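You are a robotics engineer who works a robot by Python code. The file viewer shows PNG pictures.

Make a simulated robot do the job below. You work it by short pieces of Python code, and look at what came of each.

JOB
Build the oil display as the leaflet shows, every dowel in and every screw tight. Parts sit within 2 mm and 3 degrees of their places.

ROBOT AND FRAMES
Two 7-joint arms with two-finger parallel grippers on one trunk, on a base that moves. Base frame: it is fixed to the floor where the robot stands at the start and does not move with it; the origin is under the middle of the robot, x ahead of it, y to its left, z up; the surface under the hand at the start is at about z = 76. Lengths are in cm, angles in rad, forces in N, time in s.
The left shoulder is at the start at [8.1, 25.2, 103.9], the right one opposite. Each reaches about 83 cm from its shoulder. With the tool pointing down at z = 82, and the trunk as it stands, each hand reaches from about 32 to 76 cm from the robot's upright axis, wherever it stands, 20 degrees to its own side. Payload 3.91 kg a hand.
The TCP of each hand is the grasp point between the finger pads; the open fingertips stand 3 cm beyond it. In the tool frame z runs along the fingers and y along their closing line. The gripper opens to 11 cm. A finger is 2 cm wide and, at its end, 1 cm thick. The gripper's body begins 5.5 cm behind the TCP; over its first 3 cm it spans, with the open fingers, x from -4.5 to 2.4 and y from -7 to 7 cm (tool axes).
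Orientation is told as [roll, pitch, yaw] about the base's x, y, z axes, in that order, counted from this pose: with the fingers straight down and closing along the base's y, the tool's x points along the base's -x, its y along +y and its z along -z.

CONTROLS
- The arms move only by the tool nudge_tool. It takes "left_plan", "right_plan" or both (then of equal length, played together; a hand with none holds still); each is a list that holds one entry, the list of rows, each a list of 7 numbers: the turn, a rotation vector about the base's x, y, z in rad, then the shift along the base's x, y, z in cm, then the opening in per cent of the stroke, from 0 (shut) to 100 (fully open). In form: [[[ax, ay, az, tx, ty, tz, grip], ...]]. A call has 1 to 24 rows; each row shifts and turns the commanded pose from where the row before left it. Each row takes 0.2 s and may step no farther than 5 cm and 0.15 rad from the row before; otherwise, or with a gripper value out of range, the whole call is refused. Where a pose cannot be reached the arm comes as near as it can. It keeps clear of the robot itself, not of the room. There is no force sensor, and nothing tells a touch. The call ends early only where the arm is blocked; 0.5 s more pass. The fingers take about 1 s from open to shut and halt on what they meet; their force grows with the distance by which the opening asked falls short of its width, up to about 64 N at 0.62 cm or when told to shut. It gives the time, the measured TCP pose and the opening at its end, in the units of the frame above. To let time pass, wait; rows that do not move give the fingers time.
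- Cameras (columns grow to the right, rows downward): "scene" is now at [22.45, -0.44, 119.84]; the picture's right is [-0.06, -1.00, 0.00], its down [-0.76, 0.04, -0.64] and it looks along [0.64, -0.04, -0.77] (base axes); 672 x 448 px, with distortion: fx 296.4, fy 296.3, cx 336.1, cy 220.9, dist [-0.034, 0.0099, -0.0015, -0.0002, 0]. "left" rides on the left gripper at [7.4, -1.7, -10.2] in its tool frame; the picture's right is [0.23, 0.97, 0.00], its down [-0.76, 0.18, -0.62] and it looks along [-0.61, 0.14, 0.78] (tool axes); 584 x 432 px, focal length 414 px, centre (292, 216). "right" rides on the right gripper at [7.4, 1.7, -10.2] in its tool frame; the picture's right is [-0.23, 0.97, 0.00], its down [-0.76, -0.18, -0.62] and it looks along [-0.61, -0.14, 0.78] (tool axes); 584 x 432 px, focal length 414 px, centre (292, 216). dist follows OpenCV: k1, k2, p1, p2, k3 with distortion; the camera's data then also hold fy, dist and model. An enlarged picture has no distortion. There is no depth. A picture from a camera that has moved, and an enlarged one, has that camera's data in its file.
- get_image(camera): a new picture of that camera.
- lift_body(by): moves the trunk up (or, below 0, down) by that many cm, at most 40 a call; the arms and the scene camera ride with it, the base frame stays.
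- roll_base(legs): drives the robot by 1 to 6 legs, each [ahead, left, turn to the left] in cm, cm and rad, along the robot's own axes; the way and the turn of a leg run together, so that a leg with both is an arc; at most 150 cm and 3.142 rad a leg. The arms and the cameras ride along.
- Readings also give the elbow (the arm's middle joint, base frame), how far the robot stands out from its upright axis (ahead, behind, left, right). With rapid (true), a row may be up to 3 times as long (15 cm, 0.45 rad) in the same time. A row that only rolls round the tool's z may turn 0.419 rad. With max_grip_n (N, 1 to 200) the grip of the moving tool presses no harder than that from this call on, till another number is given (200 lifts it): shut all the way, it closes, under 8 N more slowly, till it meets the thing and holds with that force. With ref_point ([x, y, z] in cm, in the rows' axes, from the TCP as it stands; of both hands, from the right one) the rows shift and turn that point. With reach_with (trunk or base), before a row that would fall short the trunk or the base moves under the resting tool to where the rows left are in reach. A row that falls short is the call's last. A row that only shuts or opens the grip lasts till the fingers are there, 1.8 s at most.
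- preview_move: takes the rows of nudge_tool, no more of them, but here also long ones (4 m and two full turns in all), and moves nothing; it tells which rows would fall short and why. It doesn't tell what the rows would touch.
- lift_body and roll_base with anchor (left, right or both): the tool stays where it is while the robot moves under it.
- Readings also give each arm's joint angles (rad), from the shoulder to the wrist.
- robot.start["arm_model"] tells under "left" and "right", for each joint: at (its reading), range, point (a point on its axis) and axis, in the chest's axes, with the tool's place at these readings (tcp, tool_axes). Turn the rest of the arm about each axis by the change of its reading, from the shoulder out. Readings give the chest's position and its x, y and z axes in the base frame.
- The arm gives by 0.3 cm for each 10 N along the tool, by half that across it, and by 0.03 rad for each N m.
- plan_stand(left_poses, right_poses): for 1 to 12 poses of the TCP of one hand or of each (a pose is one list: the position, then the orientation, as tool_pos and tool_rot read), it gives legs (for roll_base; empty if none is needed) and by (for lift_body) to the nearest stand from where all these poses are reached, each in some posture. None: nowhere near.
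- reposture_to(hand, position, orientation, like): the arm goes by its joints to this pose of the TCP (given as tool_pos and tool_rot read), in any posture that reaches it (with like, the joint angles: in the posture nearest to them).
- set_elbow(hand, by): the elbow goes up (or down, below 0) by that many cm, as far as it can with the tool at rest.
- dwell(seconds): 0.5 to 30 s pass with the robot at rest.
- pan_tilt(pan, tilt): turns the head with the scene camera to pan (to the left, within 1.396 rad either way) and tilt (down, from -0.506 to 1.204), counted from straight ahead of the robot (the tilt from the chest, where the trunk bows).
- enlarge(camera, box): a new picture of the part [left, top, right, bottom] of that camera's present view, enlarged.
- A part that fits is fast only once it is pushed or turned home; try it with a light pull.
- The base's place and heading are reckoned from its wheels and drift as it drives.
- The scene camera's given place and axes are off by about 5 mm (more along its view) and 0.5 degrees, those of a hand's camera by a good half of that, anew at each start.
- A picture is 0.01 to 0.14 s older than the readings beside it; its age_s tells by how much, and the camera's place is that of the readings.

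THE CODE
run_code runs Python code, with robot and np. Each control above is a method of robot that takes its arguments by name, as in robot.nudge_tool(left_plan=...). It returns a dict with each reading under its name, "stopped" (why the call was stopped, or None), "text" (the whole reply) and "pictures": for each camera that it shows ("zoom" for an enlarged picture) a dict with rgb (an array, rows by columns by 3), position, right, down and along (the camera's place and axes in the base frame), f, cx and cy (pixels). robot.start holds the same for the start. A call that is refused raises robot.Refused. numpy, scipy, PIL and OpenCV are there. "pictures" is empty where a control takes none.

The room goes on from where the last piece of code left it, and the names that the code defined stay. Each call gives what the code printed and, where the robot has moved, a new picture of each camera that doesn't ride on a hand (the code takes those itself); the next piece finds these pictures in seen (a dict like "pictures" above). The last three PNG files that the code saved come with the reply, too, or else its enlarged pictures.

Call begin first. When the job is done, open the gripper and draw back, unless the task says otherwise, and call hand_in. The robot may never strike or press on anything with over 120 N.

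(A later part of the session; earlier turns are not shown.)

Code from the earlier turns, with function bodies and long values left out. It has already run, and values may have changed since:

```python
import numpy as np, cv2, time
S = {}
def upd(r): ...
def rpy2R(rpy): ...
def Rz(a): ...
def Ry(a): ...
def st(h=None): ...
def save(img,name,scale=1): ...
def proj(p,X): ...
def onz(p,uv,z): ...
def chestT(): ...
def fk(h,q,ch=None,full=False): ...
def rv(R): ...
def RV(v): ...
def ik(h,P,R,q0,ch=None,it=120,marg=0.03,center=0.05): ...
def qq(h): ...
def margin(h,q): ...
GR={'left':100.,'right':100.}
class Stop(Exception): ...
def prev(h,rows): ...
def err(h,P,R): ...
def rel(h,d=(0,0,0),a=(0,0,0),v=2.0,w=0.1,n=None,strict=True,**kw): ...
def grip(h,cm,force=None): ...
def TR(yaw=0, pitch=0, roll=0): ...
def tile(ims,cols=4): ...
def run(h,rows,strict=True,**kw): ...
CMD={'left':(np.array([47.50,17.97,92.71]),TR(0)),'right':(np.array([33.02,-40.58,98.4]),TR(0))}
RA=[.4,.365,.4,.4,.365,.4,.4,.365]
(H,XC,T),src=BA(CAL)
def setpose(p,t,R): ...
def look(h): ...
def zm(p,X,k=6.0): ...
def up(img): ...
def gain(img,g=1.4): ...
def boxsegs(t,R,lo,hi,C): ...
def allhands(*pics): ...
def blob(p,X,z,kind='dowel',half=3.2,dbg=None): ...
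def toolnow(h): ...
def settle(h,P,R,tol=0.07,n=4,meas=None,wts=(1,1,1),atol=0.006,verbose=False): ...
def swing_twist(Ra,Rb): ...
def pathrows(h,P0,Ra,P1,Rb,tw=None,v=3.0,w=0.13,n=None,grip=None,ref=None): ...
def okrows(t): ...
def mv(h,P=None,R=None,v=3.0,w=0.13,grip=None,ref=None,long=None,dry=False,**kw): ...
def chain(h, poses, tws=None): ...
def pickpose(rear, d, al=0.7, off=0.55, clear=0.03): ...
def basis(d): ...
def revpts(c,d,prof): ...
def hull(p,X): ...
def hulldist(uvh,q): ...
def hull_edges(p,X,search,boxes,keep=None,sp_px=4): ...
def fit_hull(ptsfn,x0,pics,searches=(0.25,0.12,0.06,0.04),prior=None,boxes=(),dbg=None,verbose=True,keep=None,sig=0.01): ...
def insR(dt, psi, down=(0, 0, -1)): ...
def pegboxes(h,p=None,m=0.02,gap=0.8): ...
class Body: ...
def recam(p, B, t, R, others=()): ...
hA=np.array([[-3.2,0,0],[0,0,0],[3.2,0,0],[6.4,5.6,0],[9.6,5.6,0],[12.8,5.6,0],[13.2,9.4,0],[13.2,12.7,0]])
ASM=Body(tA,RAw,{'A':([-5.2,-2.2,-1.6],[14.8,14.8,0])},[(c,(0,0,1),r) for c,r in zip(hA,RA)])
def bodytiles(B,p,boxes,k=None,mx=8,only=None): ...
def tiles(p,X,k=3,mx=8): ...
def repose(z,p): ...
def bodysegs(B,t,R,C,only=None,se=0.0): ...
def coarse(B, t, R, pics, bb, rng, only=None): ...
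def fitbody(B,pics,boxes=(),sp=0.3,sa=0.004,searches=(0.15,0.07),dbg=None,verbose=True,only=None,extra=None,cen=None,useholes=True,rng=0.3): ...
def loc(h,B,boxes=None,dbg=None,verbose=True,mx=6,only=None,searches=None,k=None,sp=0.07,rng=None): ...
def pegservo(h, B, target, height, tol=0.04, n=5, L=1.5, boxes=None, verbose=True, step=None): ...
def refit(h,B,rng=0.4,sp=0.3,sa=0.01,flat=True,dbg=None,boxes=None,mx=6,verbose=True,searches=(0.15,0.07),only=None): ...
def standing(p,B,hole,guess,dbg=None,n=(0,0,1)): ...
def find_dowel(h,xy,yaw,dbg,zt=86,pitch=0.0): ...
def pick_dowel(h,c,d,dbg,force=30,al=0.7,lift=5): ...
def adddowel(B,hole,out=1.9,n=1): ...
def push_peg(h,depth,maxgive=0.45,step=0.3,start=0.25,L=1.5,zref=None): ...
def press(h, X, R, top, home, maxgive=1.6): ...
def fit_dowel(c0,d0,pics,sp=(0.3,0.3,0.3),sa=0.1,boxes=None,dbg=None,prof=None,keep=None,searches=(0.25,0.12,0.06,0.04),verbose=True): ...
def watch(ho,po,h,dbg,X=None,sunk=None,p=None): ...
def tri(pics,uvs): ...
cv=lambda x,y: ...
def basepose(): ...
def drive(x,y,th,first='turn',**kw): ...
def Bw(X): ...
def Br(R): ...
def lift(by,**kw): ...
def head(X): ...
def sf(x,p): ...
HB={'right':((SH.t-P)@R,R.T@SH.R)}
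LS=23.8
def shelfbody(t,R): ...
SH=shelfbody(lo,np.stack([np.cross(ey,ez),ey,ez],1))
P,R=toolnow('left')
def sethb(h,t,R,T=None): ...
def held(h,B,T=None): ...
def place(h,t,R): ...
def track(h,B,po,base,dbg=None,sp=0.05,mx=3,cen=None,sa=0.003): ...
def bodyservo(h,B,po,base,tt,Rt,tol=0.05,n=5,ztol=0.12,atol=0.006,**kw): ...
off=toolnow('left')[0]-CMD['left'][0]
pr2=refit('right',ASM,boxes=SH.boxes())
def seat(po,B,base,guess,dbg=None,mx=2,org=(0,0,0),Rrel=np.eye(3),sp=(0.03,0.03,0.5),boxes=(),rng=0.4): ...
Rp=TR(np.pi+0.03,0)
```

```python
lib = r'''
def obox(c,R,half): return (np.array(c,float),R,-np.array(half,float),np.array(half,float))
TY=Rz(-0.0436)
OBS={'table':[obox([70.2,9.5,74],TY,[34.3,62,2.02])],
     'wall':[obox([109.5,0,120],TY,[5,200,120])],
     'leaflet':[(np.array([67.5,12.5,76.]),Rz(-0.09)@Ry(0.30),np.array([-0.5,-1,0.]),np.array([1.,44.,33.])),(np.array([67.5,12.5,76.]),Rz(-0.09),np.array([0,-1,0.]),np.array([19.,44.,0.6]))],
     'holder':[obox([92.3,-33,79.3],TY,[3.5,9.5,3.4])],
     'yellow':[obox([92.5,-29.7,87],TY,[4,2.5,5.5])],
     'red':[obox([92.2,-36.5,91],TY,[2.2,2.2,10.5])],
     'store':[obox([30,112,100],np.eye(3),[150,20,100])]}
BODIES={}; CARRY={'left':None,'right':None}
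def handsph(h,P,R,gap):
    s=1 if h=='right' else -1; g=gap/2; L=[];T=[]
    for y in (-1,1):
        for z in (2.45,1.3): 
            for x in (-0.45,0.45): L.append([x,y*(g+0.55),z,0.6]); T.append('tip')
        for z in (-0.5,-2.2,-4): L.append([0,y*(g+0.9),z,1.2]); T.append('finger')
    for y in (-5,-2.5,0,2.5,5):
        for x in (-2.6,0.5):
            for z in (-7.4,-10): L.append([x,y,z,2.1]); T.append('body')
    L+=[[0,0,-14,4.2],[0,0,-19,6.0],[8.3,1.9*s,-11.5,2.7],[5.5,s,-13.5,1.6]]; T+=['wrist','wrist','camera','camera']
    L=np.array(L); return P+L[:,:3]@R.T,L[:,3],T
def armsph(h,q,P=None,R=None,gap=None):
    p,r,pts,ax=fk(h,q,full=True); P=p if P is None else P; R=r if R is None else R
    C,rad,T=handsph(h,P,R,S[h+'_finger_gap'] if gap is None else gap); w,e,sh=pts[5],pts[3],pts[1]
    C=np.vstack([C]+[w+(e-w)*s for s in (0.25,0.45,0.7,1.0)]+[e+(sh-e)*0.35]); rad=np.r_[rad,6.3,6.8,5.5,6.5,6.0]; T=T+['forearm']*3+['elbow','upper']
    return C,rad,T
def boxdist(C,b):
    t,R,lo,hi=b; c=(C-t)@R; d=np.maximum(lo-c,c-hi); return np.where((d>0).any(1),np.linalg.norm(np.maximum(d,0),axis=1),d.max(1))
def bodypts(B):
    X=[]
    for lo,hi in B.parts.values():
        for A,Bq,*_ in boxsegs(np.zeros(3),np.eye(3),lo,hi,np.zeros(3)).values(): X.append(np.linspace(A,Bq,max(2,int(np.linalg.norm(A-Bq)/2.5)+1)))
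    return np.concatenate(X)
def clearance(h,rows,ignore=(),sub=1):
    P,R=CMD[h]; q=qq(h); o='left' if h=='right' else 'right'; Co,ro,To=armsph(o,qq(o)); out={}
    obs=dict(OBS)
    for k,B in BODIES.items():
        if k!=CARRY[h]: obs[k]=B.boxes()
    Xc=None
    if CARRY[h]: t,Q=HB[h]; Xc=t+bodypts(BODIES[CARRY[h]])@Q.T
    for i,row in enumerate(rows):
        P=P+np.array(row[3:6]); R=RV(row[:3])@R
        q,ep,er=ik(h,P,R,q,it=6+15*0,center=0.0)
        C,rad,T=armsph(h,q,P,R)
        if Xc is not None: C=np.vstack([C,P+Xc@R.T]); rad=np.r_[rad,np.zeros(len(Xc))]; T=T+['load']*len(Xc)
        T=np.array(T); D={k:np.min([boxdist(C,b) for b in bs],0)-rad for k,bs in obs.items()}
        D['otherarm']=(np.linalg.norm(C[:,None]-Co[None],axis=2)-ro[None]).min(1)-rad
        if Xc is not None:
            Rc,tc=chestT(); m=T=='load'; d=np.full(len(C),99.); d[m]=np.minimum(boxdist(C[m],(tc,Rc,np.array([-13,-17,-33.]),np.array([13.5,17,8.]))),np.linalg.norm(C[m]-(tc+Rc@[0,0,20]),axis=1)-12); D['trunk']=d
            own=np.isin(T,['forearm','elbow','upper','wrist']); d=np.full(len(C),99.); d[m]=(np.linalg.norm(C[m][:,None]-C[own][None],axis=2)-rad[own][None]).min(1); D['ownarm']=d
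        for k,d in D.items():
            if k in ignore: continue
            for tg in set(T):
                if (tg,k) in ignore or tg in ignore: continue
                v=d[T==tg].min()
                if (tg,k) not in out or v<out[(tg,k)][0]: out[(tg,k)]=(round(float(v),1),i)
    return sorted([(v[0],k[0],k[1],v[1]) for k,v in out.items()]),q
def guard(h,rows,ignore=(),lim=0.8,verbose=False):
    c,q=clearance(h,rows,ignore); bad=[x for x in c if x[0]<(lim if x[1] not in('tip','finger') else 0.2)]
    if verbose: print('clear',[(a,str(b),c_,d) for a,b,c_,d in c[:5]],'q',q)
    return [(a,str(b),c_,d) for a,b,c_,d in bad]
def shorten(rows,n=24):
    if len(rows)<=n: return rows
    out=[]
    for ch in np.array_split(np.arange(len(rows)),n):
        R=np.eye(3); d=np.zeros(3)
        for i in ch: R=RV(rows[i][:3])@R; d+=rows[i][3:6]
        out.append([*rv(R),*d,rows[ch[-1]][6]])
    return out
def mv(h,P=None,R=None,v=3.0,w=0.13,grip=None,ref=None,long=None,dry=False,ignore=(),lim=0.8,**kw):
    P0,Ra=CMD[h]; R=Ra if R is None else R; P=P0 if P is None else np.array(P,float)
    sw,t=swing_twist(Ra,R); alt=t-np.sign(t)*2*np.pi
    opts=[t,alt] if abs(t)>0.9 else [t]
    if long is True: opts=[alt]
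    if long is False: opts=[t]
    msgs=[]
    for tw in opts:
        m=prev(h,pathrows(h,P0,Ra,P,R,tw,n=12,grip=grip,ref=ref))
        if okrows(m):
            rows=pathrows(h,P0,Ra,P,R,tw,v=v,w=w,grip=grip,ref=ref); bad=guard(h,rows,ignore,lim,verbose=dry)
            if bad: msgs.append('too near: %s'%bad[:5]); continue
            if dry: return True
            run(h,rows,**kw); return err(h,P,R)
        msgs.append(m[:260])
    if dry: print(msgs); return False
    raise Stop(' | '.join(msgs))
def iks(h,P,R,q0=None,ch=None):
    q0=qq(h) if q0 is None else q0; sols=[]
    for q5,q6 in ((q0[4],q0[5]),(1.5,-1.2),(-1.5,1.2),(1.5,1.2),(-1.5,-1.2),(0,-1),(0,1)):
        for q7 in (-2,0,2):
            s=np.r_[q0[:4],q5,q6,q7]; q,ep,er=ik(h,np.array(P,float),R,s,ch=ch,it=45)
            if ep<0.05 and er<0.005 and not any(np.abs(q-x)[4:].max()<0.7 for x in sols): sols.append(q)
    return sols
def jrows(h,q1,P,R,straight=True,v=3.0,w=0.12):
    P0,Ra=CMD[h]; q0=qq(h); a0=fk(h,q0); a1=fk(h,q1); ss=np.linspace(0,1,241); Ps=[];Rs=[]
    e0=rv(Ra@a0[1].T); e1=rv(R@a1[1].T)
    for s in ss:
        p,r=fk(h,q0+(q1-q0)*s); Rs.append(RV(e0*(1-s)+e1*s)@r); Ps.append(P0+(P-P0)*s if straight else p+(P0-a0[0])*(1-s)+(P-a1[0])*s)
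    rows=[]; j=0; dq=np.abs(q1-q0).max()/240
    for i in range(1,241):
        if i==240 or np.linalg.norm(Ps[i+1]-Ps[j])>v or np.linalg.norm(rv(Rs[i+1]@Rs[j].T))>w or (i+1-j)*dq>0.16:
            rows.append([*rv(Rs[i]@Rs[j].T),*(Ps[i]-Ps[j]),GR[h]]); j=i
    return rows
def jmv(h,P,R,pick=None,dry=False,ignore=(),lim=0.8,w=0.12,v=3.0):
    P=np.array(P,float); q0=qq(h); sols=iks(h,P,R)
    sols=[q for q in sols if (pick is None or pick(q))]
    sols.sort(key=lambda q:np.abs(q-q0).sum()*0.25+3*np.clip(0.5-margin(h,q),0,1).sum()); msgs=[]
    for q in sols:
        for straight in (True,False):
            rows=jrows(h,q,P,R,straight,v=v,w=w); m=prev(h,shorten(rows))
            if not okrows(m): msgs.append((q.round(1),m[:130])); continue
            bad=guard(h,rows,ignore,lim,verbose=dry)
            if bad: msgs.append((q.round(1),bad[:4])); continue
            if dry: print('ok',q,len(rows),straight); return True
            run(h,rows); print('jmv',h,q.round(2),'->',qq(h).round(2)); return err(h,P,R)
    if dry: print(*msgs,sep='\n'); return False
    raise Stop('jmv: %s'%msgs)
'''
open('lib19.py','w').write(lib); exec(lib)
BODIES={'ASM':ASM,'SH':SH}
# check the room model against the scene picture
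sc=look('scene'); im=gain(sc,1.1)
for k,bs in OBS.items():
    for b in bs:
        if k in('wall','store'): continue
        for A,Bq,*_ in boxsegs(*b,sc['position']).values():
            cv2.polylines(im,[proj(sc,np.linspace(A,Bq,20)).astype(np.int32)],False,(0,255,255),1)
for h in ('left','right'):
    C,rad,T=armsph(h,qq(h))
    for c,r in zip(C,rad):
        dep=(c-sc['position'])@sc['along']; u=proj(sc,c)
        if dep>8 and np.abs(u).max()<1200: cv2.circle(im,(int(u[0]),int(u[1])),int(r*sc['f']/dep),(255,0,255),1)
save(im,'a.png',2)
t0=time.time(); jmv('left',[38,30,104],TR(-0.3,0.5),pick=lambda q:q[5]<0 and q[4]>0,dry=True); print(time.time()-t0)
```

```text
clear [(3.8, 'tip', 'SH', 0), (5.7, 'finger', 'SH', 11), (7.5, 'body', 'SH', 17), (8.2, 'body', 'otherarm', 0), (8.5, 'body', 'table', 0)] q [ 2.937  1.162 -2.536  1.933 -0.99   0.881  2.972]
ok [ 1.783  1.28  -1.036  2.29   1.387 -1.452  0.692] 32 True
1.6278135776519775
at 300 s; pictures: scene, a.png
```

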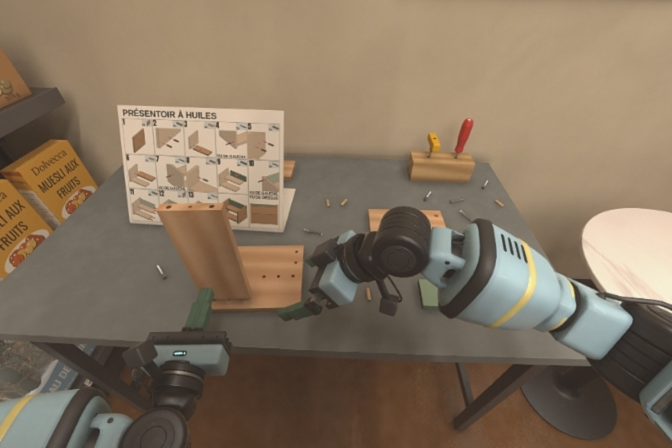

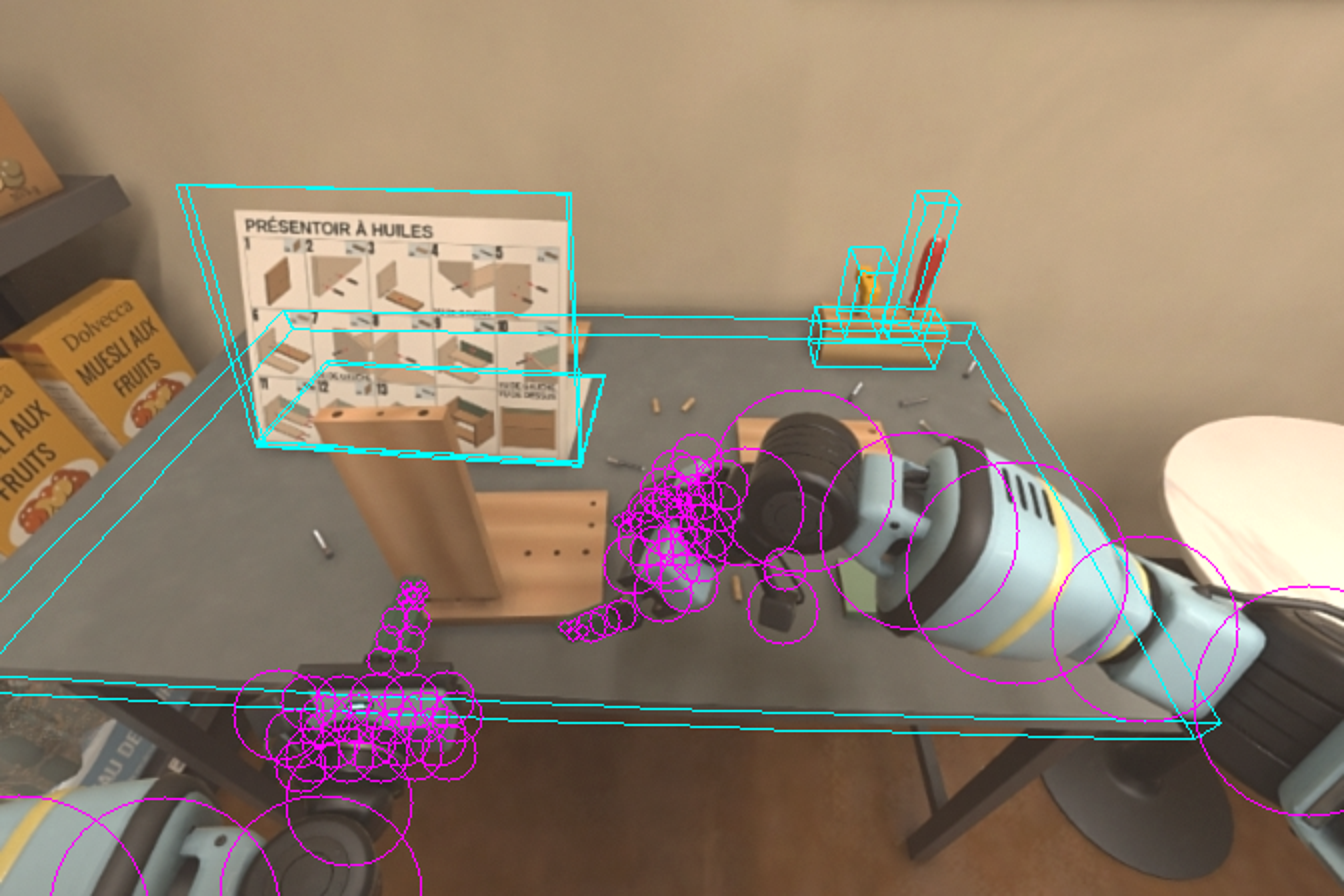

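```python
jmv('left',[38,30,104],TR(-0.3,0.5),pick=lambda q:q[5]<0 and q[4]>0); st('left')
Rp=TR(0.03,0); top=SH.W([0,0,LS])
mv('left',[42,25,top[2]+3.05+3],TR(0,0.2))
mv('left',top+[0,0,3.05+2],Rp); mv('left',top+[0,0,3.05+0.5],Rp,v=1); print(settle('left',top+[0,0,3.05+0.5],Rp,tol=0.08,atol=0.015,n=3)); st('left')
```

```text
jmv left [ 1.78  1.28 -1.04  2.29  1.39 -1.45  0.69] -> [ 1.29  1.06 -0.42  2.29  1.27 -1.74  0.62]
left [38.26, 29.96, 103.83] [-0.002, -0.503, -0.301] gap 0.01 q [1.288, 1.058, -0.422, 2.292, 1.267, -1.744, 0.618] elb [13.87, 53.47, 103.96]
(array([ 0.003,  0.071, -0.05 ]), array([ 0.001,  0.001, -0.003]))
left [46.14, 21.53, 106.28] [-0.003, -0.002, 0.032] gap 0.01 q [2.065, 0.675, -1.265, 1.616, 1.609, -1.892, 0.99] elb [27.2, 43.64, 115.32]
at 315 s; pictures: scene
```

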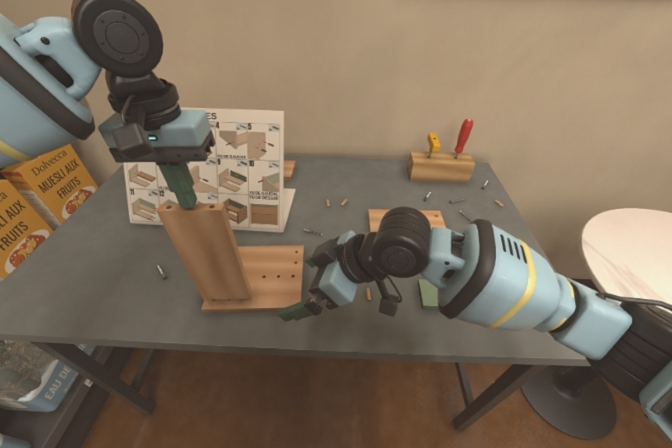

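```python
off=toolnow('left')[0]-CMD['left'][0]
for k in range(9):
    rel('left',(0,0,-0.9 if k==0 else -0.4),v=0.2); P=toolnow('left')[0]; g=P-CMD['left'][0]-off
    print('gap by hand %.2f'%(P[2]-3.05-LS-ASM.t[2]),'give',g,'force ~%.0f'%(g[2]/0.03))
    if g[2]>1.9: break
pr2=loc('right',ASM,boxes=SH.boxes())
gp=seat(pr2,SH,ASM,P[2]-3.05-LS-ASM.t[2]+0.1)
save(up(zm(pr2,ASM.W([0,0,2]),4)),'a.png',1.2)
```

```text
gap by hand 1.21 give [0.057 0.058 0.25 ] force ~8
gap by hand 1.23 give [0.023 0.028 0.666] force ~22
gap by hand 1.20 give [-0.05   0.056  1.036] force ~35
gap by hand 1.04 give [0.045 0.012 1.274] force ~42
gap by hand 0.97 give [-0.095 -0.017  1.608] force ~54
gap by hand 0.86 give [-0.011 -0.003  1.896] force ~63
gap by hand 0.75 give [ 0.006 -0.006  2.185] force ~73
fitbody segs 9 holes 6 med 0.0012 inl 1.00 x [0.    0.    0.    0.033 0.033 0.07 ] sd [0.011 0.008 0.014]
   part at [-0.008  0.005  0.829] [-0.001  0.    -0.002] q 0.95
at 320 s; pictures: scene, a.png
```

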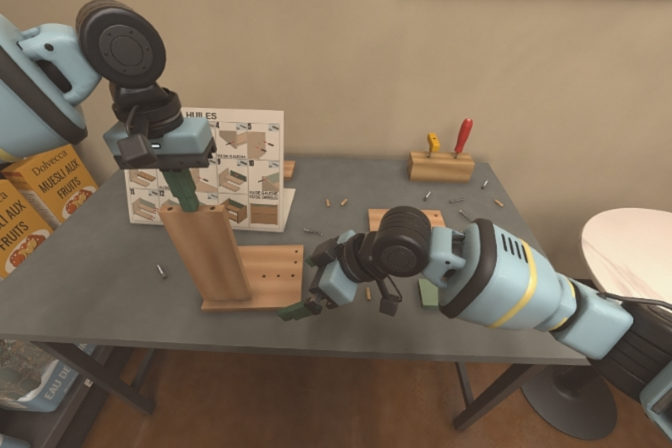

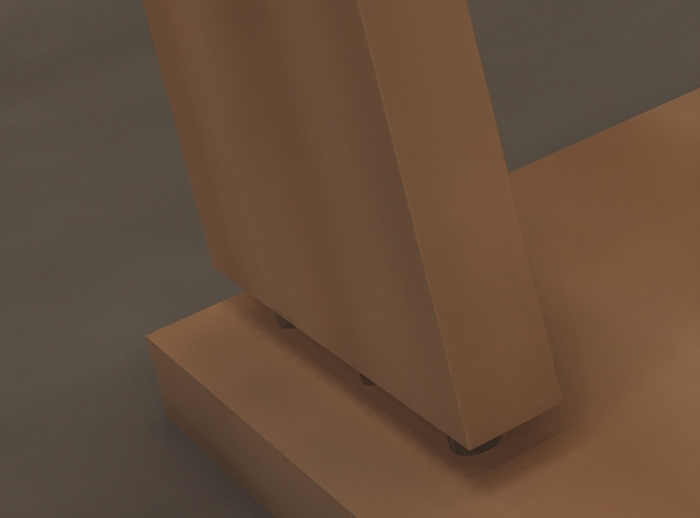

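```python
for k in range(5):
    rel('left',(0,0,-0.25),v=0.2); P=toolnow('left')[0]; g=P-CMD['left'][0]-off
    print('gap by hand %.2f'%(P[2]-3.05-LS-ASM.t[2]),'give',g,'force ~%.0f'%(g[2]/0.03),qq('left'))
    gp=seat(pr2,SH,ASM,P[2]-3.05-LS-ASM.t[2]+0.08)
    if g[2]>2.55: break
save(up(zm(pr2,ASM.W([0,0,2]),4)),'a.png',1.2)
```

```text
gap by hand 0.72 give [ 0.    -0.012  2.402] force ~80 [ 2.155  0.702 -1.426  1.627  1.667 -1.773  0.979]
   part at [-0.008  0.004  0.789] [-0.002 -0.    -0.003] q 0.96
gap by hand 0.68 give [0.076 0.087 2.615] force ~87 [ 2.154  0.705 -1.426  1.63   1.665 -1.772  0.979]
   part at [-0.01   0.001  0.699] [-0.    -0.001 -0.002] q 0.94
at 321 s; pictures: scene, a.png
```

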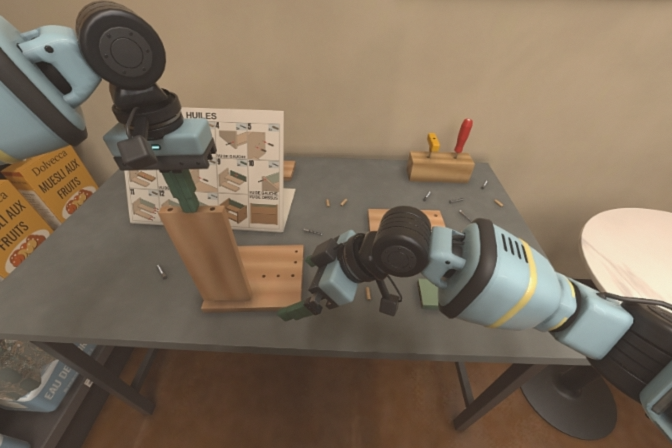

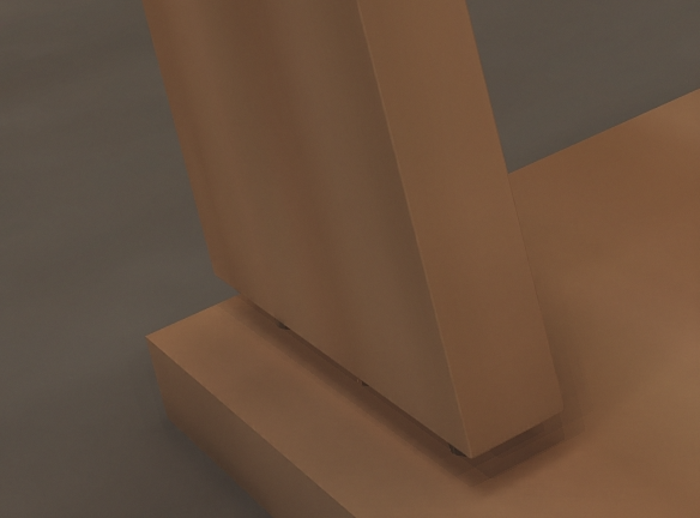

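```python
ev=ASM.R[:,0]
def rock(h,dirn,amp,n=3):
    rows=[]
    for k in range(n): rows+=[[0,0,0,*(dirn*amp*s),GR[h]] for s in (1,0,-1,-1,0,1)]
    run(h,rows)
for amp in (0.12,0.2):
    rock('left',ev,amp); P=toolnow('left')[0]; g=P-CMD['left'][0]-off
    print('amp',amp,'gap by hand %.2f'%(P[2]-3.05-LS-ASM.t[2]),'give',g)
    gp=seat(pr2,SH,ASM,P[2]-3.05-LS-ASM.t[2]+0.08)
save(up(zm(pr2,ASM.W([0,0,2]),4)),'a.png',1.2)
```

```text
amp 0.12 gap by hand 0.62 give [0.078 0.039 2.559]
   part at [-0.011  0.001  0.621] [-0.    -0.    -0.002] q 0.94
amp 0.2 gap by hand 0.54 give [0.086 0.036 2.48 ]
   part at [-0.013 -0.005  0.564] [ 0.001 -0.001 -0.002] q 0.94
at 328 s; pictures: scene, a.png
```

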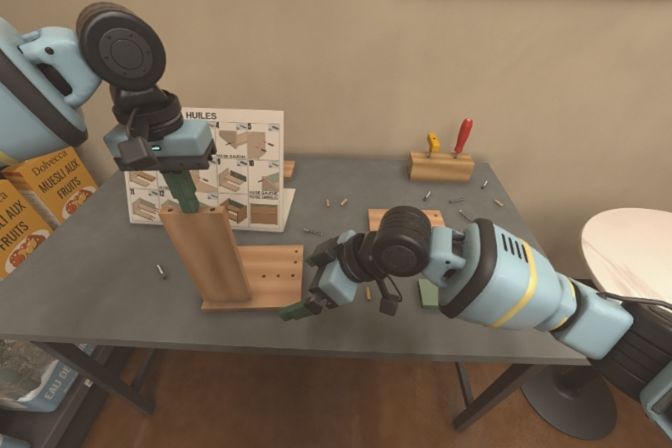

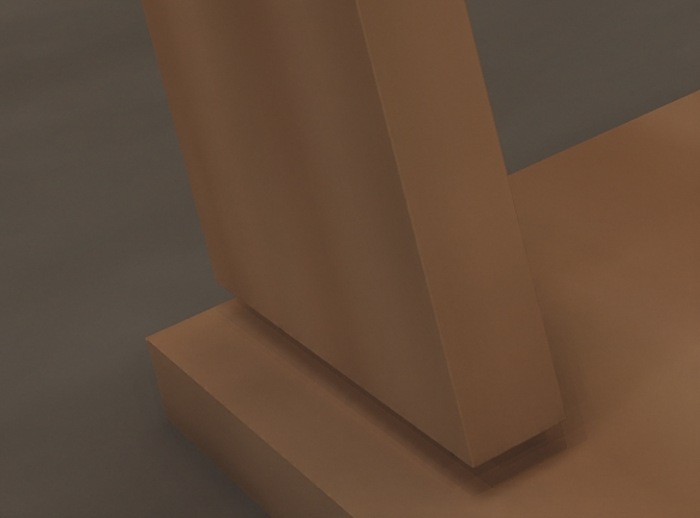

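```python
def rep(tag):
    P=toolnow('left')[0]; g=P-CMD['left'][0]-off
    print(tag,'gap by hand %.2f'%(P[2]-3.05-LS-ASM.t[2]),'give',g)
    return seat(pr2,SH,ASM,P[2]-3.05-LS-ASM.t[2]+0.05),g
upd(robot.dwell(seconds=4)); rep('dwell')
rock('left',ev,0.3); rep('0.3')
rock('left',ev,0.3); rep('0.3')
rock('left',ev,0.4); rep('0.4')
save(up(zm(pr2,ASM.W([0,0,2]),4)),'a.png',1.2)
```

```text
dwell gap by hand 0.54 give [0.074 0.02  2.472]
   part at [-0.014 -0.009  0.566] [ 0.    -0.001 -0.002] q 0.95
0.3 gap by hand 0.49 give [0.038 0.134 2.424]
   part at [-0.012 -0.007  0.449] [ 0.002 -0.002 -0.002] q 0.97
0.3 gap by hand 0.37 give [ 0.057 -0.051  2.308]
   part at [-0.009  0.     0.386] [ 0.     0.001 -0.002] q 0.96
0.4 gap by hand 0.31 give [-0.051 -0.014  2.245]
   part at [-0.013 -0.007  0.285] [ 0.002 -0.    -0.002] q 0.97
at 344 s; pictures: scene, a.png
```

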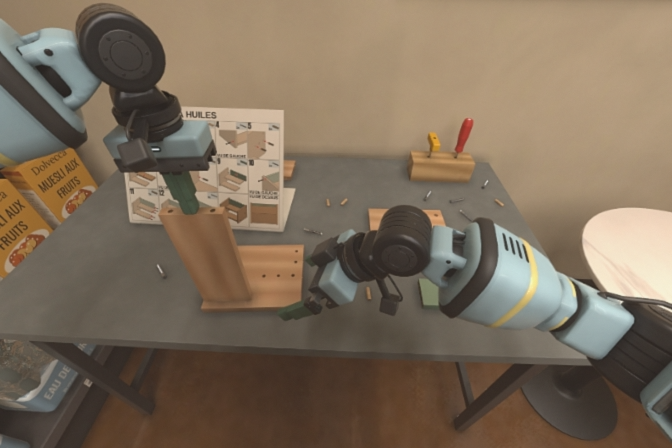

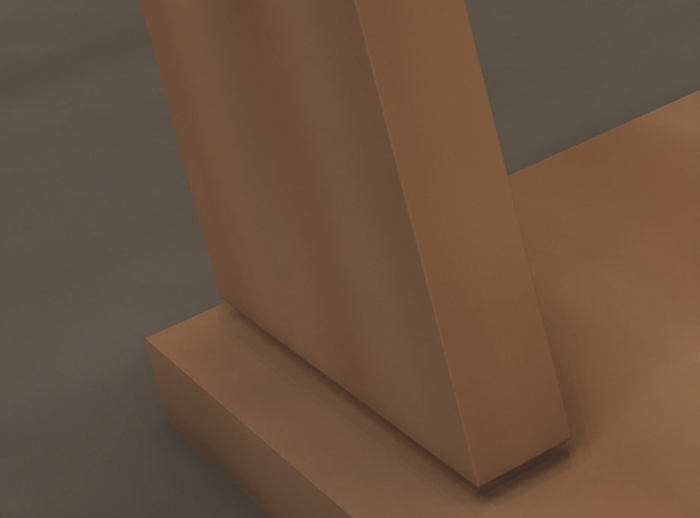

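```python
last=1
for k in range(8):
    P=toolnow('left')[0]; g=P-CMD['left'][0]-off
    if g[2]<2.4: rel('left',(0,0,g[2]-2.5),v=0.2)
    rock('left',ev,0.4,4); gp,g=rep(k)
    if gp<0.03 and last-gp<0.015: break
    last=gp
rel('left',(0,0,g[2]+0.3),v=0.4); rel('left',(0,0,3))
pr2=refit('right',ASM,boxes=SH.boxes()); dbg=[]; seat(pr2,SH,ASM,0,dbg)
save(tile([up(zm(pr2,ASM.W([2,0,0.5]),6)),up(dbg[0])],2),'a.png',1.2)
```

```text
0 gap by hand 0.15 give [0.    0.127 2.346]
   part at [-0.013 -0.006 -0.017] [ 0.001 -0.    -0.002] q 0.96
1 gap by hand 0.02 give [-0.002  0.064  2.362]
   part at [-0.02  -0.023  0.045] [-0.002 -0.007 -0.001] q 0.94
2 gap by hand -0.08 give [-0.037 -0.012  2.407]
   part at [-0.017 -0.02  -0.077] [ 0.001 -0.001 -0.001] q 0.96
3 gap by hand -0.10 give [-0.035  0.048  2.38 ]
   part at [-0.014 -0.012 -0.068] [-0.001 -0.006 -0.002] q 0.97
fitbody segs 9 holes 6 med 0.0013 inl 1.00 x [ 0.001  0.001  0.002 -0.089  0.118 -0.001] sd [0.005 0.007 0.005]
   part at [-0.009  0.005  0.008] [-0.001 -0.003 -0.002] q 0.96
at 369 s; pictures: scene, a.png
```

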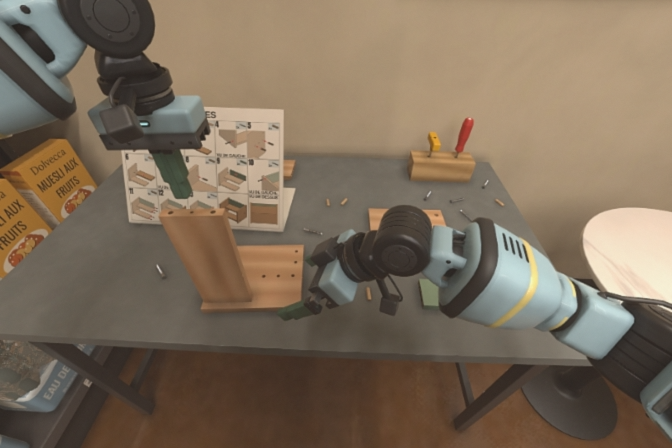

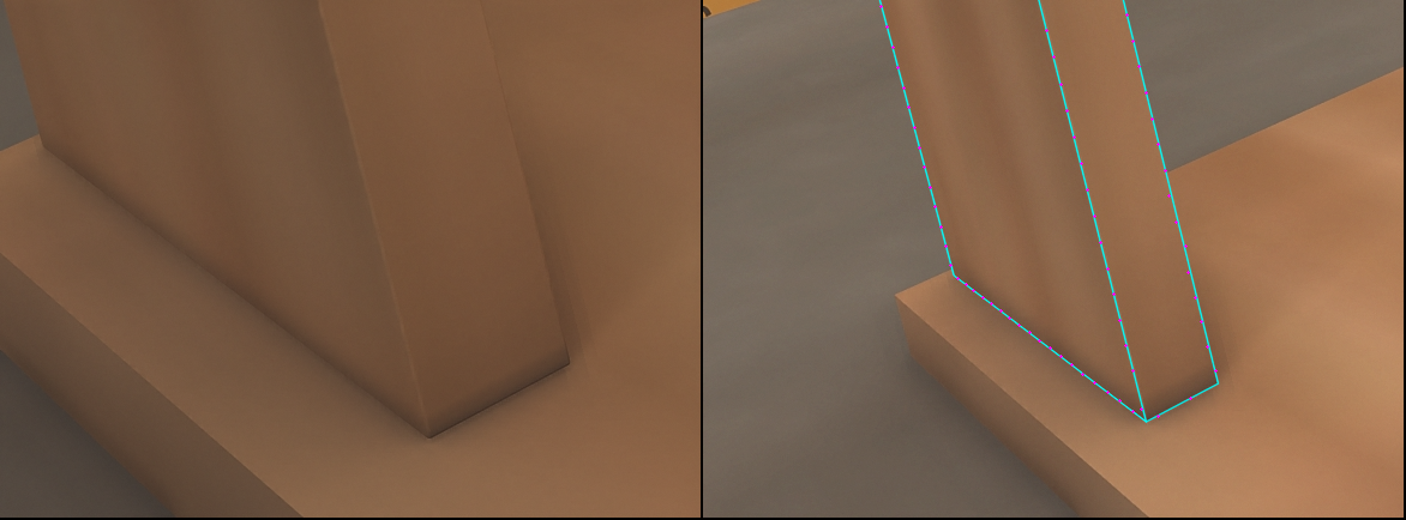

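```python
ASM.parts['S1']=(np.array([-4.8,-0.8,0]),np.array([4.8,0.8,LS])); ASM.extra=[]
def setholes():
    H=[]
    if 'S2' not in ASM.parts: H+=[(hA[i],(0,0,1),RA[i]) for i in (3,4,5) if i not in FILLED]
    if 'R' not in ASM.parts: H+=[(hA[i],(0,0,1),RA[i]) for i in (6,7) if i not in FILLED]
    H+=[(hA[i]+[0,0,-1.6],(0,0,-1),0.52) for i in (1,4,7) if i not in SCREWED]
    for nm,ids in (('S1',(0,1,2)),('S2',(3,4,5)),('R',(6,7))):
        if nm in ASM.parts: H+=[(hA[i]+[0,0,LS],(0,0,1),0.25 if i in (1,4,7) else 0.4) for i in ids if i not in FILLED2]
    ASM.holes=[(np.array(c,float),np.array(n,float),r) for c,n,r in H]
FILLED={0,2}; SCREWED=set(); FILLED2=set(); setholes()
BODIES={'ASM':ASM}
OBS['B']=[obox([66.5,-19.5,76.8],TY,[8.8,10.3,0.8])]; OBS['rail']=[obox([46.8,-30.2,76.8],Rz(-0.06),[3.6,12.1,0.8])]
mv('left',[34,30,108],TR(-0.2,0.3)); mv('left',[27,34,100],TR(-0.3,0.4)); grip('left',11)
mv('right',[38,-15,96]); mv('right',[28,-40,100],TR(0.3,0.4))
print(robot.plan_stand(right_poses=[[92.5,-29.7,95,0,0,0.8]])['text'])
drive(-7,-17,0.0); drive(13,-17,0.8); head([55,5,80]); st()
```

```text
Traceback (most recent call last):
  File "code68", line 14, in <module>
    mv('left',[34,30,108],TR(-0.2,0.3)); mv('left',[27,34,100],TR(-0.3,0.4)); grip('left',11)
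                                         ~~^^^^^^^^^^^^^^^^^^^^^^^^^^^^^^^^^
Stop: left hand would fall short: row 10, 11, 12 (row 10: joint 4 at its end (1 is at the shoulder); short by 0.6 cm and 0.0 rad; the last pose is in reach with the trunk moved by -10.0 cm; with reach_with the robot looks for a place from which the rows are in reach
at 371 s; pictures: scene
```

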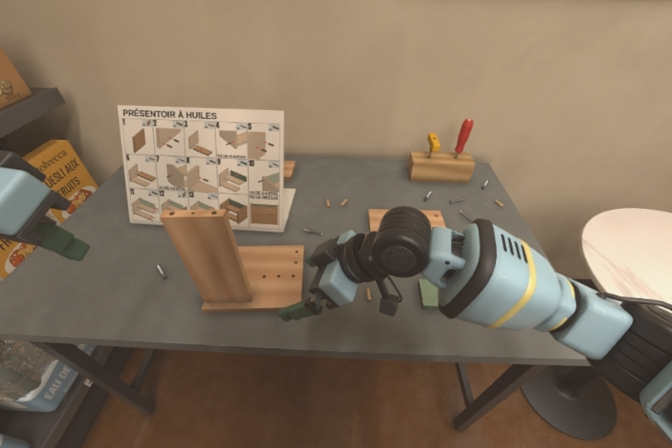

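```python
grip('left',11)
mv('right',[40,-15,96]); mv('right',[33,-38,100],TR(0.3,0.3))
drive(-7,-17,0.0); drive(13,-17,0.8); head([55,5,80]); st()
```

```text
STOPPED stopped in leg 1: the robot was blocked; the commanded pose is now the measured one
base [ -6.69  -13.82    0.006] chest [-2.51, -13.55, 114.43]
base [ 12.26  -16.57    0.796] chest [15.69, -13.52, 114.5]
left [19.61, 33.76, 107.93] [0.001, -0.302, 0.601] gap 11.02 q [2.185, 1.241, -1.276, 2.271, 1.656, -1.669, 0.843] elb [-13.68, 36.03, 116.38]
right [67.9, -14.13, 100.19] [-0.003, -0.302, 1.101] gap 10.94 q [1.578, 1.504, -0.925, 2.271, 1.532, -1.461, 0.457] elb [62.06, -49.49, 113.24]
at 395 s; pictures: scene
```

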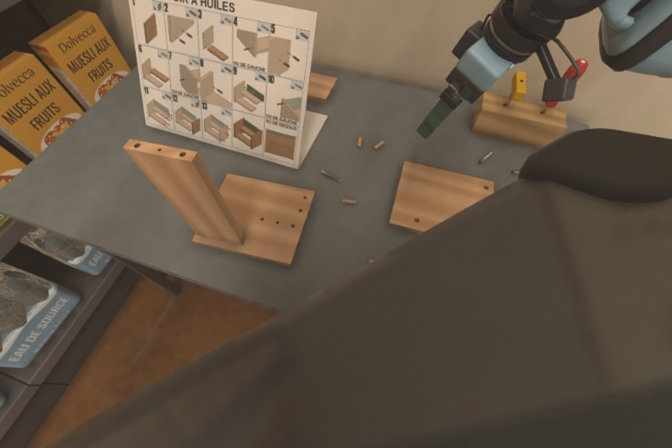

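```python
src=open('lib17.py').read().replace("""    for h in ('left','right'): CMD[h]=toolnow(h)
    print('base',basepose(),'chest',S['chest position']); return r""","""    for h in ('left','right'): CMD[h]=toolnow(h)
    print('base',basepose(),'chest',S['chest position'])
    if r['stopped']: raise Stop(r['text'])
    return r""")
open('lib17.py','w').write(src); exec(src)
print(S['stands out'])
ims=[]
upd(robot.pan_tilt(pan=-1.39,tilt=0.1)); ims.append(look('scene')['rgb'])
rp=[]
for P,R in (([62,-36,104],TR(-1.2,0.5)),([55,-45,106],TR(-2.0,0.4))):
    try: mv('right',P,R); rp.append(look('right')); ims.append(up(rp[-1]))
    except Stop as e: print(e)
save(tile(ims,2),'a.png'); st('right')
```

```text
[44.3, 29.1, 62.8, 65.2]
right hand would fall short: row 12 (row 12: joint 4 at its end (1 is at the shoulder); short by 1.9 cm and 0.209 rad; the last pose is in reach with the trunk moved by -5.0 cm; with reach_with the robot looks for a place from which the rows are in reach) | right hand would fall short: row 11, 12 (row 11: joint 4, 6, 7 at its end (1 is at the shoulder); short by 1.7 cm and 0.279 rad; the last pose is in reach with the trunk moved by -5.0 cm; with reach_with the robot looks for a place from which the rows are in r
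right [54.79, -44.85, 105.72] [0.001, -0.395, -2.001] gap 10.94 q [1.475, 2.498, -0.97, 2.489, 1.922, -1.738, 2.878] elb [36.48, -59.72, 128.56]
at 403 s; pictures: scene, a.png
```

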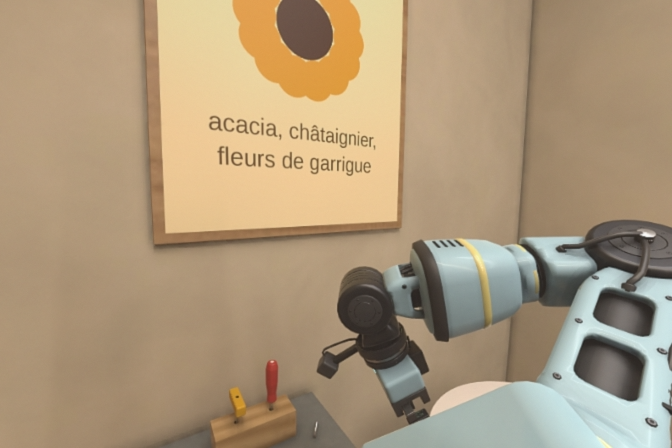

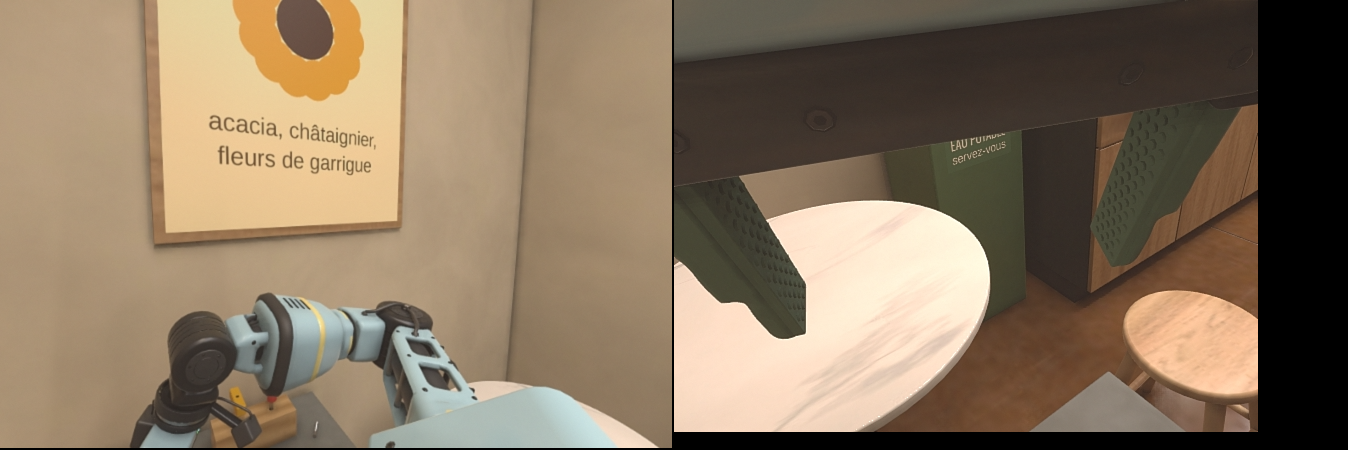

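```python
ims=[]; sp_=[rp[0]]
for P,R in (([50,-46,104],TR(-2.5,0.1)),([44,-50,100],TR(-3.0,-0.1))):
    try: mv('right',P,R); sp_.append(look('right')); ims.append(up(sp_[-1]))
    except Stop as e: print(e)
save(tile(ims,2),'a.png',1.2)
P=np.array([40.4,34.35,83.61]); R=rpy2R([0.007,-0.698,-1.727]); old=dict(f=413.8,cx=292,cy=216); setpose(old,P+R@XC['left'][0],R@XC['left'][1])
print(tri([old,rp[0]],[(121,112),(53,92)]))
```

```text
right hand would fall short: row 4, 6, 8, 9, 10, 11, 12 (row 4: joint 2, 4 at its end (1 is at the shoulder); short by 0.6 cm and 0.035 rad; the last pose is in reach with the trunk moved by -5.0 cm; with reach_with the robot looks for a place from which the r
right hand would fall short: row 2, 3, 4, 5, 6, 7, 8, 9, 10, 11, 12 (row 2: joint 2, 4 at its end (1 is at the shoulder); short by 1.3 cm and 0.087 rad; the last pose is in reach with the trunk moved by -10.0 cm; with reach_with the robot looks for a place fro | right hand would fall short: row 2, 3, 4, 5, 6, 7, 8, 9, 10, 11, 12 (row 2: joint 4 at its end (1 is at the shoulder); short by 1.2 cm and 0.401 rad; the last pose is in reach with the trunk moved by -10.0 cm; with reach_with the robot looks for a place from w
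Traceback (most recent call last):
  File "code71", line 6, in <module>
    save(tile(ims,2),'a.png',1.2)
         ~~~~^^^^^^^
ValueError: max() iterable argument is empty
at 403 s; pictures: scene
```

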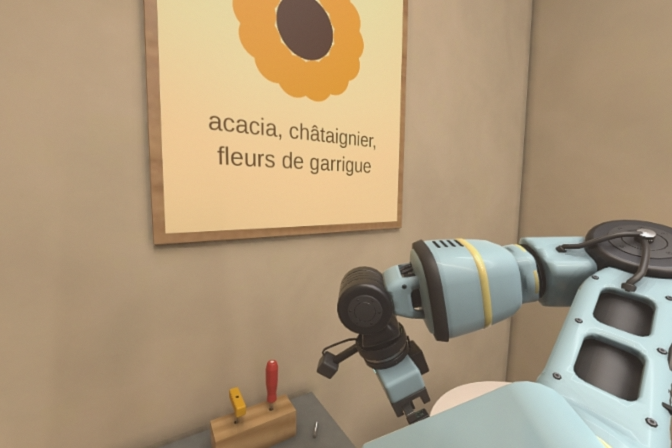

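```python
P=np.array([40.4,34.35,83.61]); R=rpy2R([0.007,-0.698,-1.727]); old=dict(f=413.8,cx=292,cy=216); setpose(old,P+R@XC['left'][0],R@XC['left'][1])
print(tri([old,rp[0]],[(121,112),(53,92)]))
mv('right',[62,-45,100],TR(0.3,0.1),long=False)
ims=[]; sp_=[]
for P,R in (([58,-55,96],TR(2.0,0.1)),([52,-62,92],TR(3.0,0.1)),([45,-62,90],TR(2.7,0.0))):
    try: mv('right',P,R,long=False); sp_.append(look('right')); ims.append(up(sp_[-1]))
    except Stop as e: print(e)
save(tile(ims[1:],2),'a.png',1.2); st('right')
```

```text
(array([-11.217, -59.43 ,  42.777]), [np.float64(1.5), np.float64(2.0)])
right hand would fall short: row 8, 9, 10, 11, 12 (row 8: joint 2, 6 at its end (1 is at the shoulder); short by 0.4 cm and 0.052 rad; another posture of the arm reaches the last pose; with reach_with the robot looks for a place from which the rows are in reac
right hand would fall short: row 4, 5, 6, 7, 8, 9, 10, 11, 12 (row 4: joint 2, 6 at its end (1 is at the shoulder); short by 1.0 cm and 0.122 rad; another posture of the arm reaches the last pose; with reach_with the robot looks for a place from which the rows
right hand would fall short: row 3, 4, 5, 6, 7, 8, 9, 10, 11, 12 (row 3: joint 2, 6 at its end (1 is at the shoulder); short by 1.8 cm and 0.157 rad; another posture of the arm reaches the last pose; with reach_with the robot looks for a place from which the r
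Traceback (most recent call last):
  File "code72", line 9, in <module>
    save(tile(ims[1:],2),'a.png',1.2); st('right')
         ~~~~^^^^^^^^^^^
ValueError: max() iterable argument is empty
at 407 s; pictures: scene
```

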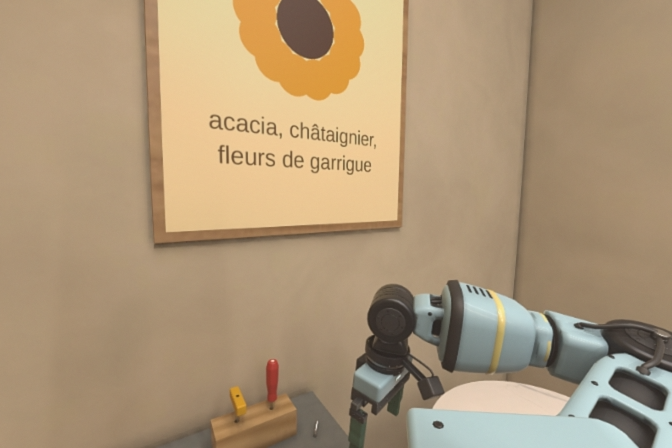

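```python
st('right')
for zs in (43,45):
    a=onz(old,[[584-407,432-302],[584-522,432-336],[584-455,432-293],[584-470,432-345]],zs); b_=onz(rp[0],[[584-450,432-325],[584-531,432-291],[584-545,432-394]],zs)
    print(zs,a[:,:2].round(1).tolist(),b_[:,:2].round(1).tolist())
th=np.linspace(0,6.3,60); im=rp[0]['rgb'].copy()
cv2.polylines(im,[proj(rp[0],np.c_[-11.2+15*np.cos(th),-59.4+15*np.sin(th),np.full(60,43.)]).astype(np.int32)],False,(0,255,255),1); save(up(im),'a.png')
print(proj(old,np.c_[-11.2+15*np.cos(th),-59.4+15*np.sin(th),np.full(60,43.)])[:,0].round().take([0,30]),'old picture had',584-407,584-522)
OBS['stool']=[obox([-11.2,-59.4,22],np.eye(3),[19,19,23])]; OBS['round']=[obox([70,-90,70],np.eye(3),[32,32,4])]
mv('right',[68,-18,98],TR(1.1,0.2)); st('right'); head([55,5,80])
```

```text
right [61.89, -44.8, 99.86] [-0.001, -0.104, 0.304] gap 10.94 q [1.97, 2.461, -1.349, 2.361, 1.693, -1.559, 0.405] elb [34.73, -63.05, 115.61]
43 [[3.3, -65.4], [-24.0, -53.3], [-15.8, -79.1], [-6.5, -43.8]] [[-3.2, -73.0], [-26.5, -67.0], [-0.9, -51.5]]
45 [[5.0, -60.3], [-21.1, -48.7], [-13.2, -73.4], [-4.3, -39.7]] [[-1.4, -71.9], [-23.9, -66.1], [0.9, -51.0]]
[173.  67.] old picture had 177 62
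right [67.82, -17.6, 97.73] [-0.001, -0.201, 1.099] gap 10.94 q [1.85, 1.585, -1.267, 2.272, 1.566, -1.466, 0.391] elb [60.67, -51.14, 113.28]
at 411 s; pictures: scene, a.png
```

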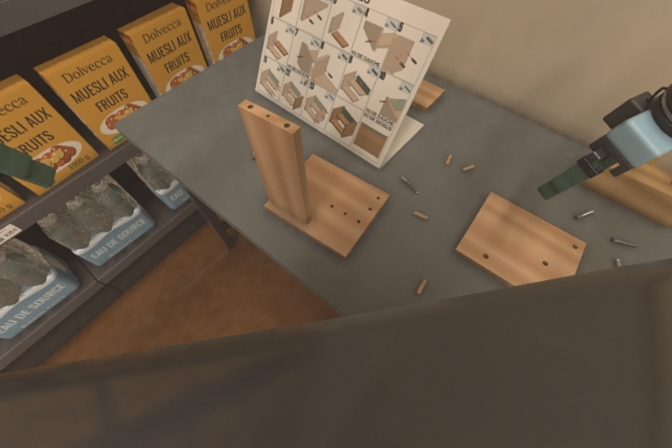

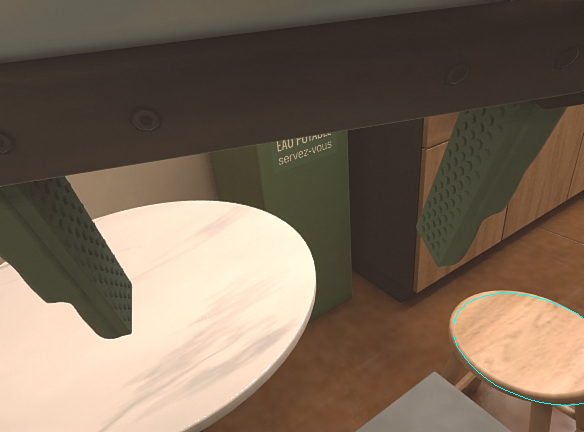

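```python
lib = r'''
def shiftworld(Q,t,bodies=()):
    for k in OBS: OBS[k]=[(Q@b[0]+t,Q@b[1],b[2],b[3]) for b in OBS[k]]
    for k in LOOSE: LOOSE[k]=(Q@np.r_[LOOSE[k][:2],76.4]+t)
    for B in bodies: B.t=Q@B.t+t; B.R=Q@B.R
def delta(t0,R0_,t1,R1):
    Q=Rz(rv(R1@R0_.T)[2]); t=t1-Q@t0; t[2]=0; return Q,t
def overlay(p,bodies=(),obs=(),scale=1.2):
    im=gain(p,scale)
    for B in bodies:
        for A,Bq,v in bodysegs(B,B.t,B.R,p['position']).values():
            X=np.linspace(A,Bq,12); X=X[(X-p['position'])@p['along']>2]
            if v and len(X)>1: cv2.polylines(im,[np.clip(proj(p,X),-3000,3000).astype(np.int32)],False,(0,255,255),1)
    for k in obs:
        for b in OBS[k]:
            for A,Bq,*_ in boxsegs(*b,p['position']).values():
                X=np.linspace(A,Bq,20); X=X[(X-p['position'])@p['along']>8]
                if len(X)>1: cv2.polylines(im,[np.clip(proj(p,X),-3000,3000).astype(np.int32)],False,(255,0,255),1)
    return im
'''
open('lib20.py','w').write(lib); exec(lib)
LOOSE={'d1':(61.6,-0.2),'d2':(48.4,-7.4),'d3':(79,1.8),'d4':(79.3,-3),'d5':(65.8,-34.3),'d6':(63.5,-42.7),'d7':(57.6,-42.2),'d8':(78.4,-48),
       's1':(54,40),'s2':(67.2,5.5),'s3':(82,-27.8),'s4':(79.8,-36),'s5':(73,-36.6),'s6':(87.6,-47.3)}
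LOOSE={k:np.r_[v,76.4] for k,v in LOOSE.items()}
sc=look('scene'); z=zm(sc,ASM.W([4,4,6]),2.4); save(overlay(z,[ASM]),'b.png',1.5)
t0_,R0_=ASM.t.copy(),ASM.R.copy(); dbg=[]
t,R=fitbody(ASM,[z],allhands(),sp=(3,3,0.4),sa=(0.005,0.005,0.05),rng=4,searches=(0.8,0.4,0.2),dbg=dbg); print(t-t0_,rv(R@R0_.T))
save(dbg[0],'a.png',1.5)
```

```text
fitbody segs 14 holes 3 med 0.0165 inl 0.73 x [ 0.006  0.007 -0.015  0.395 -0.468 -0.076] sd [0.006 0.007 0.009]
[ 0.389 -0.387 -0.038] [ 0.006  0.007 -0.015]
at 411 s; pictures: b.png, a.png
```

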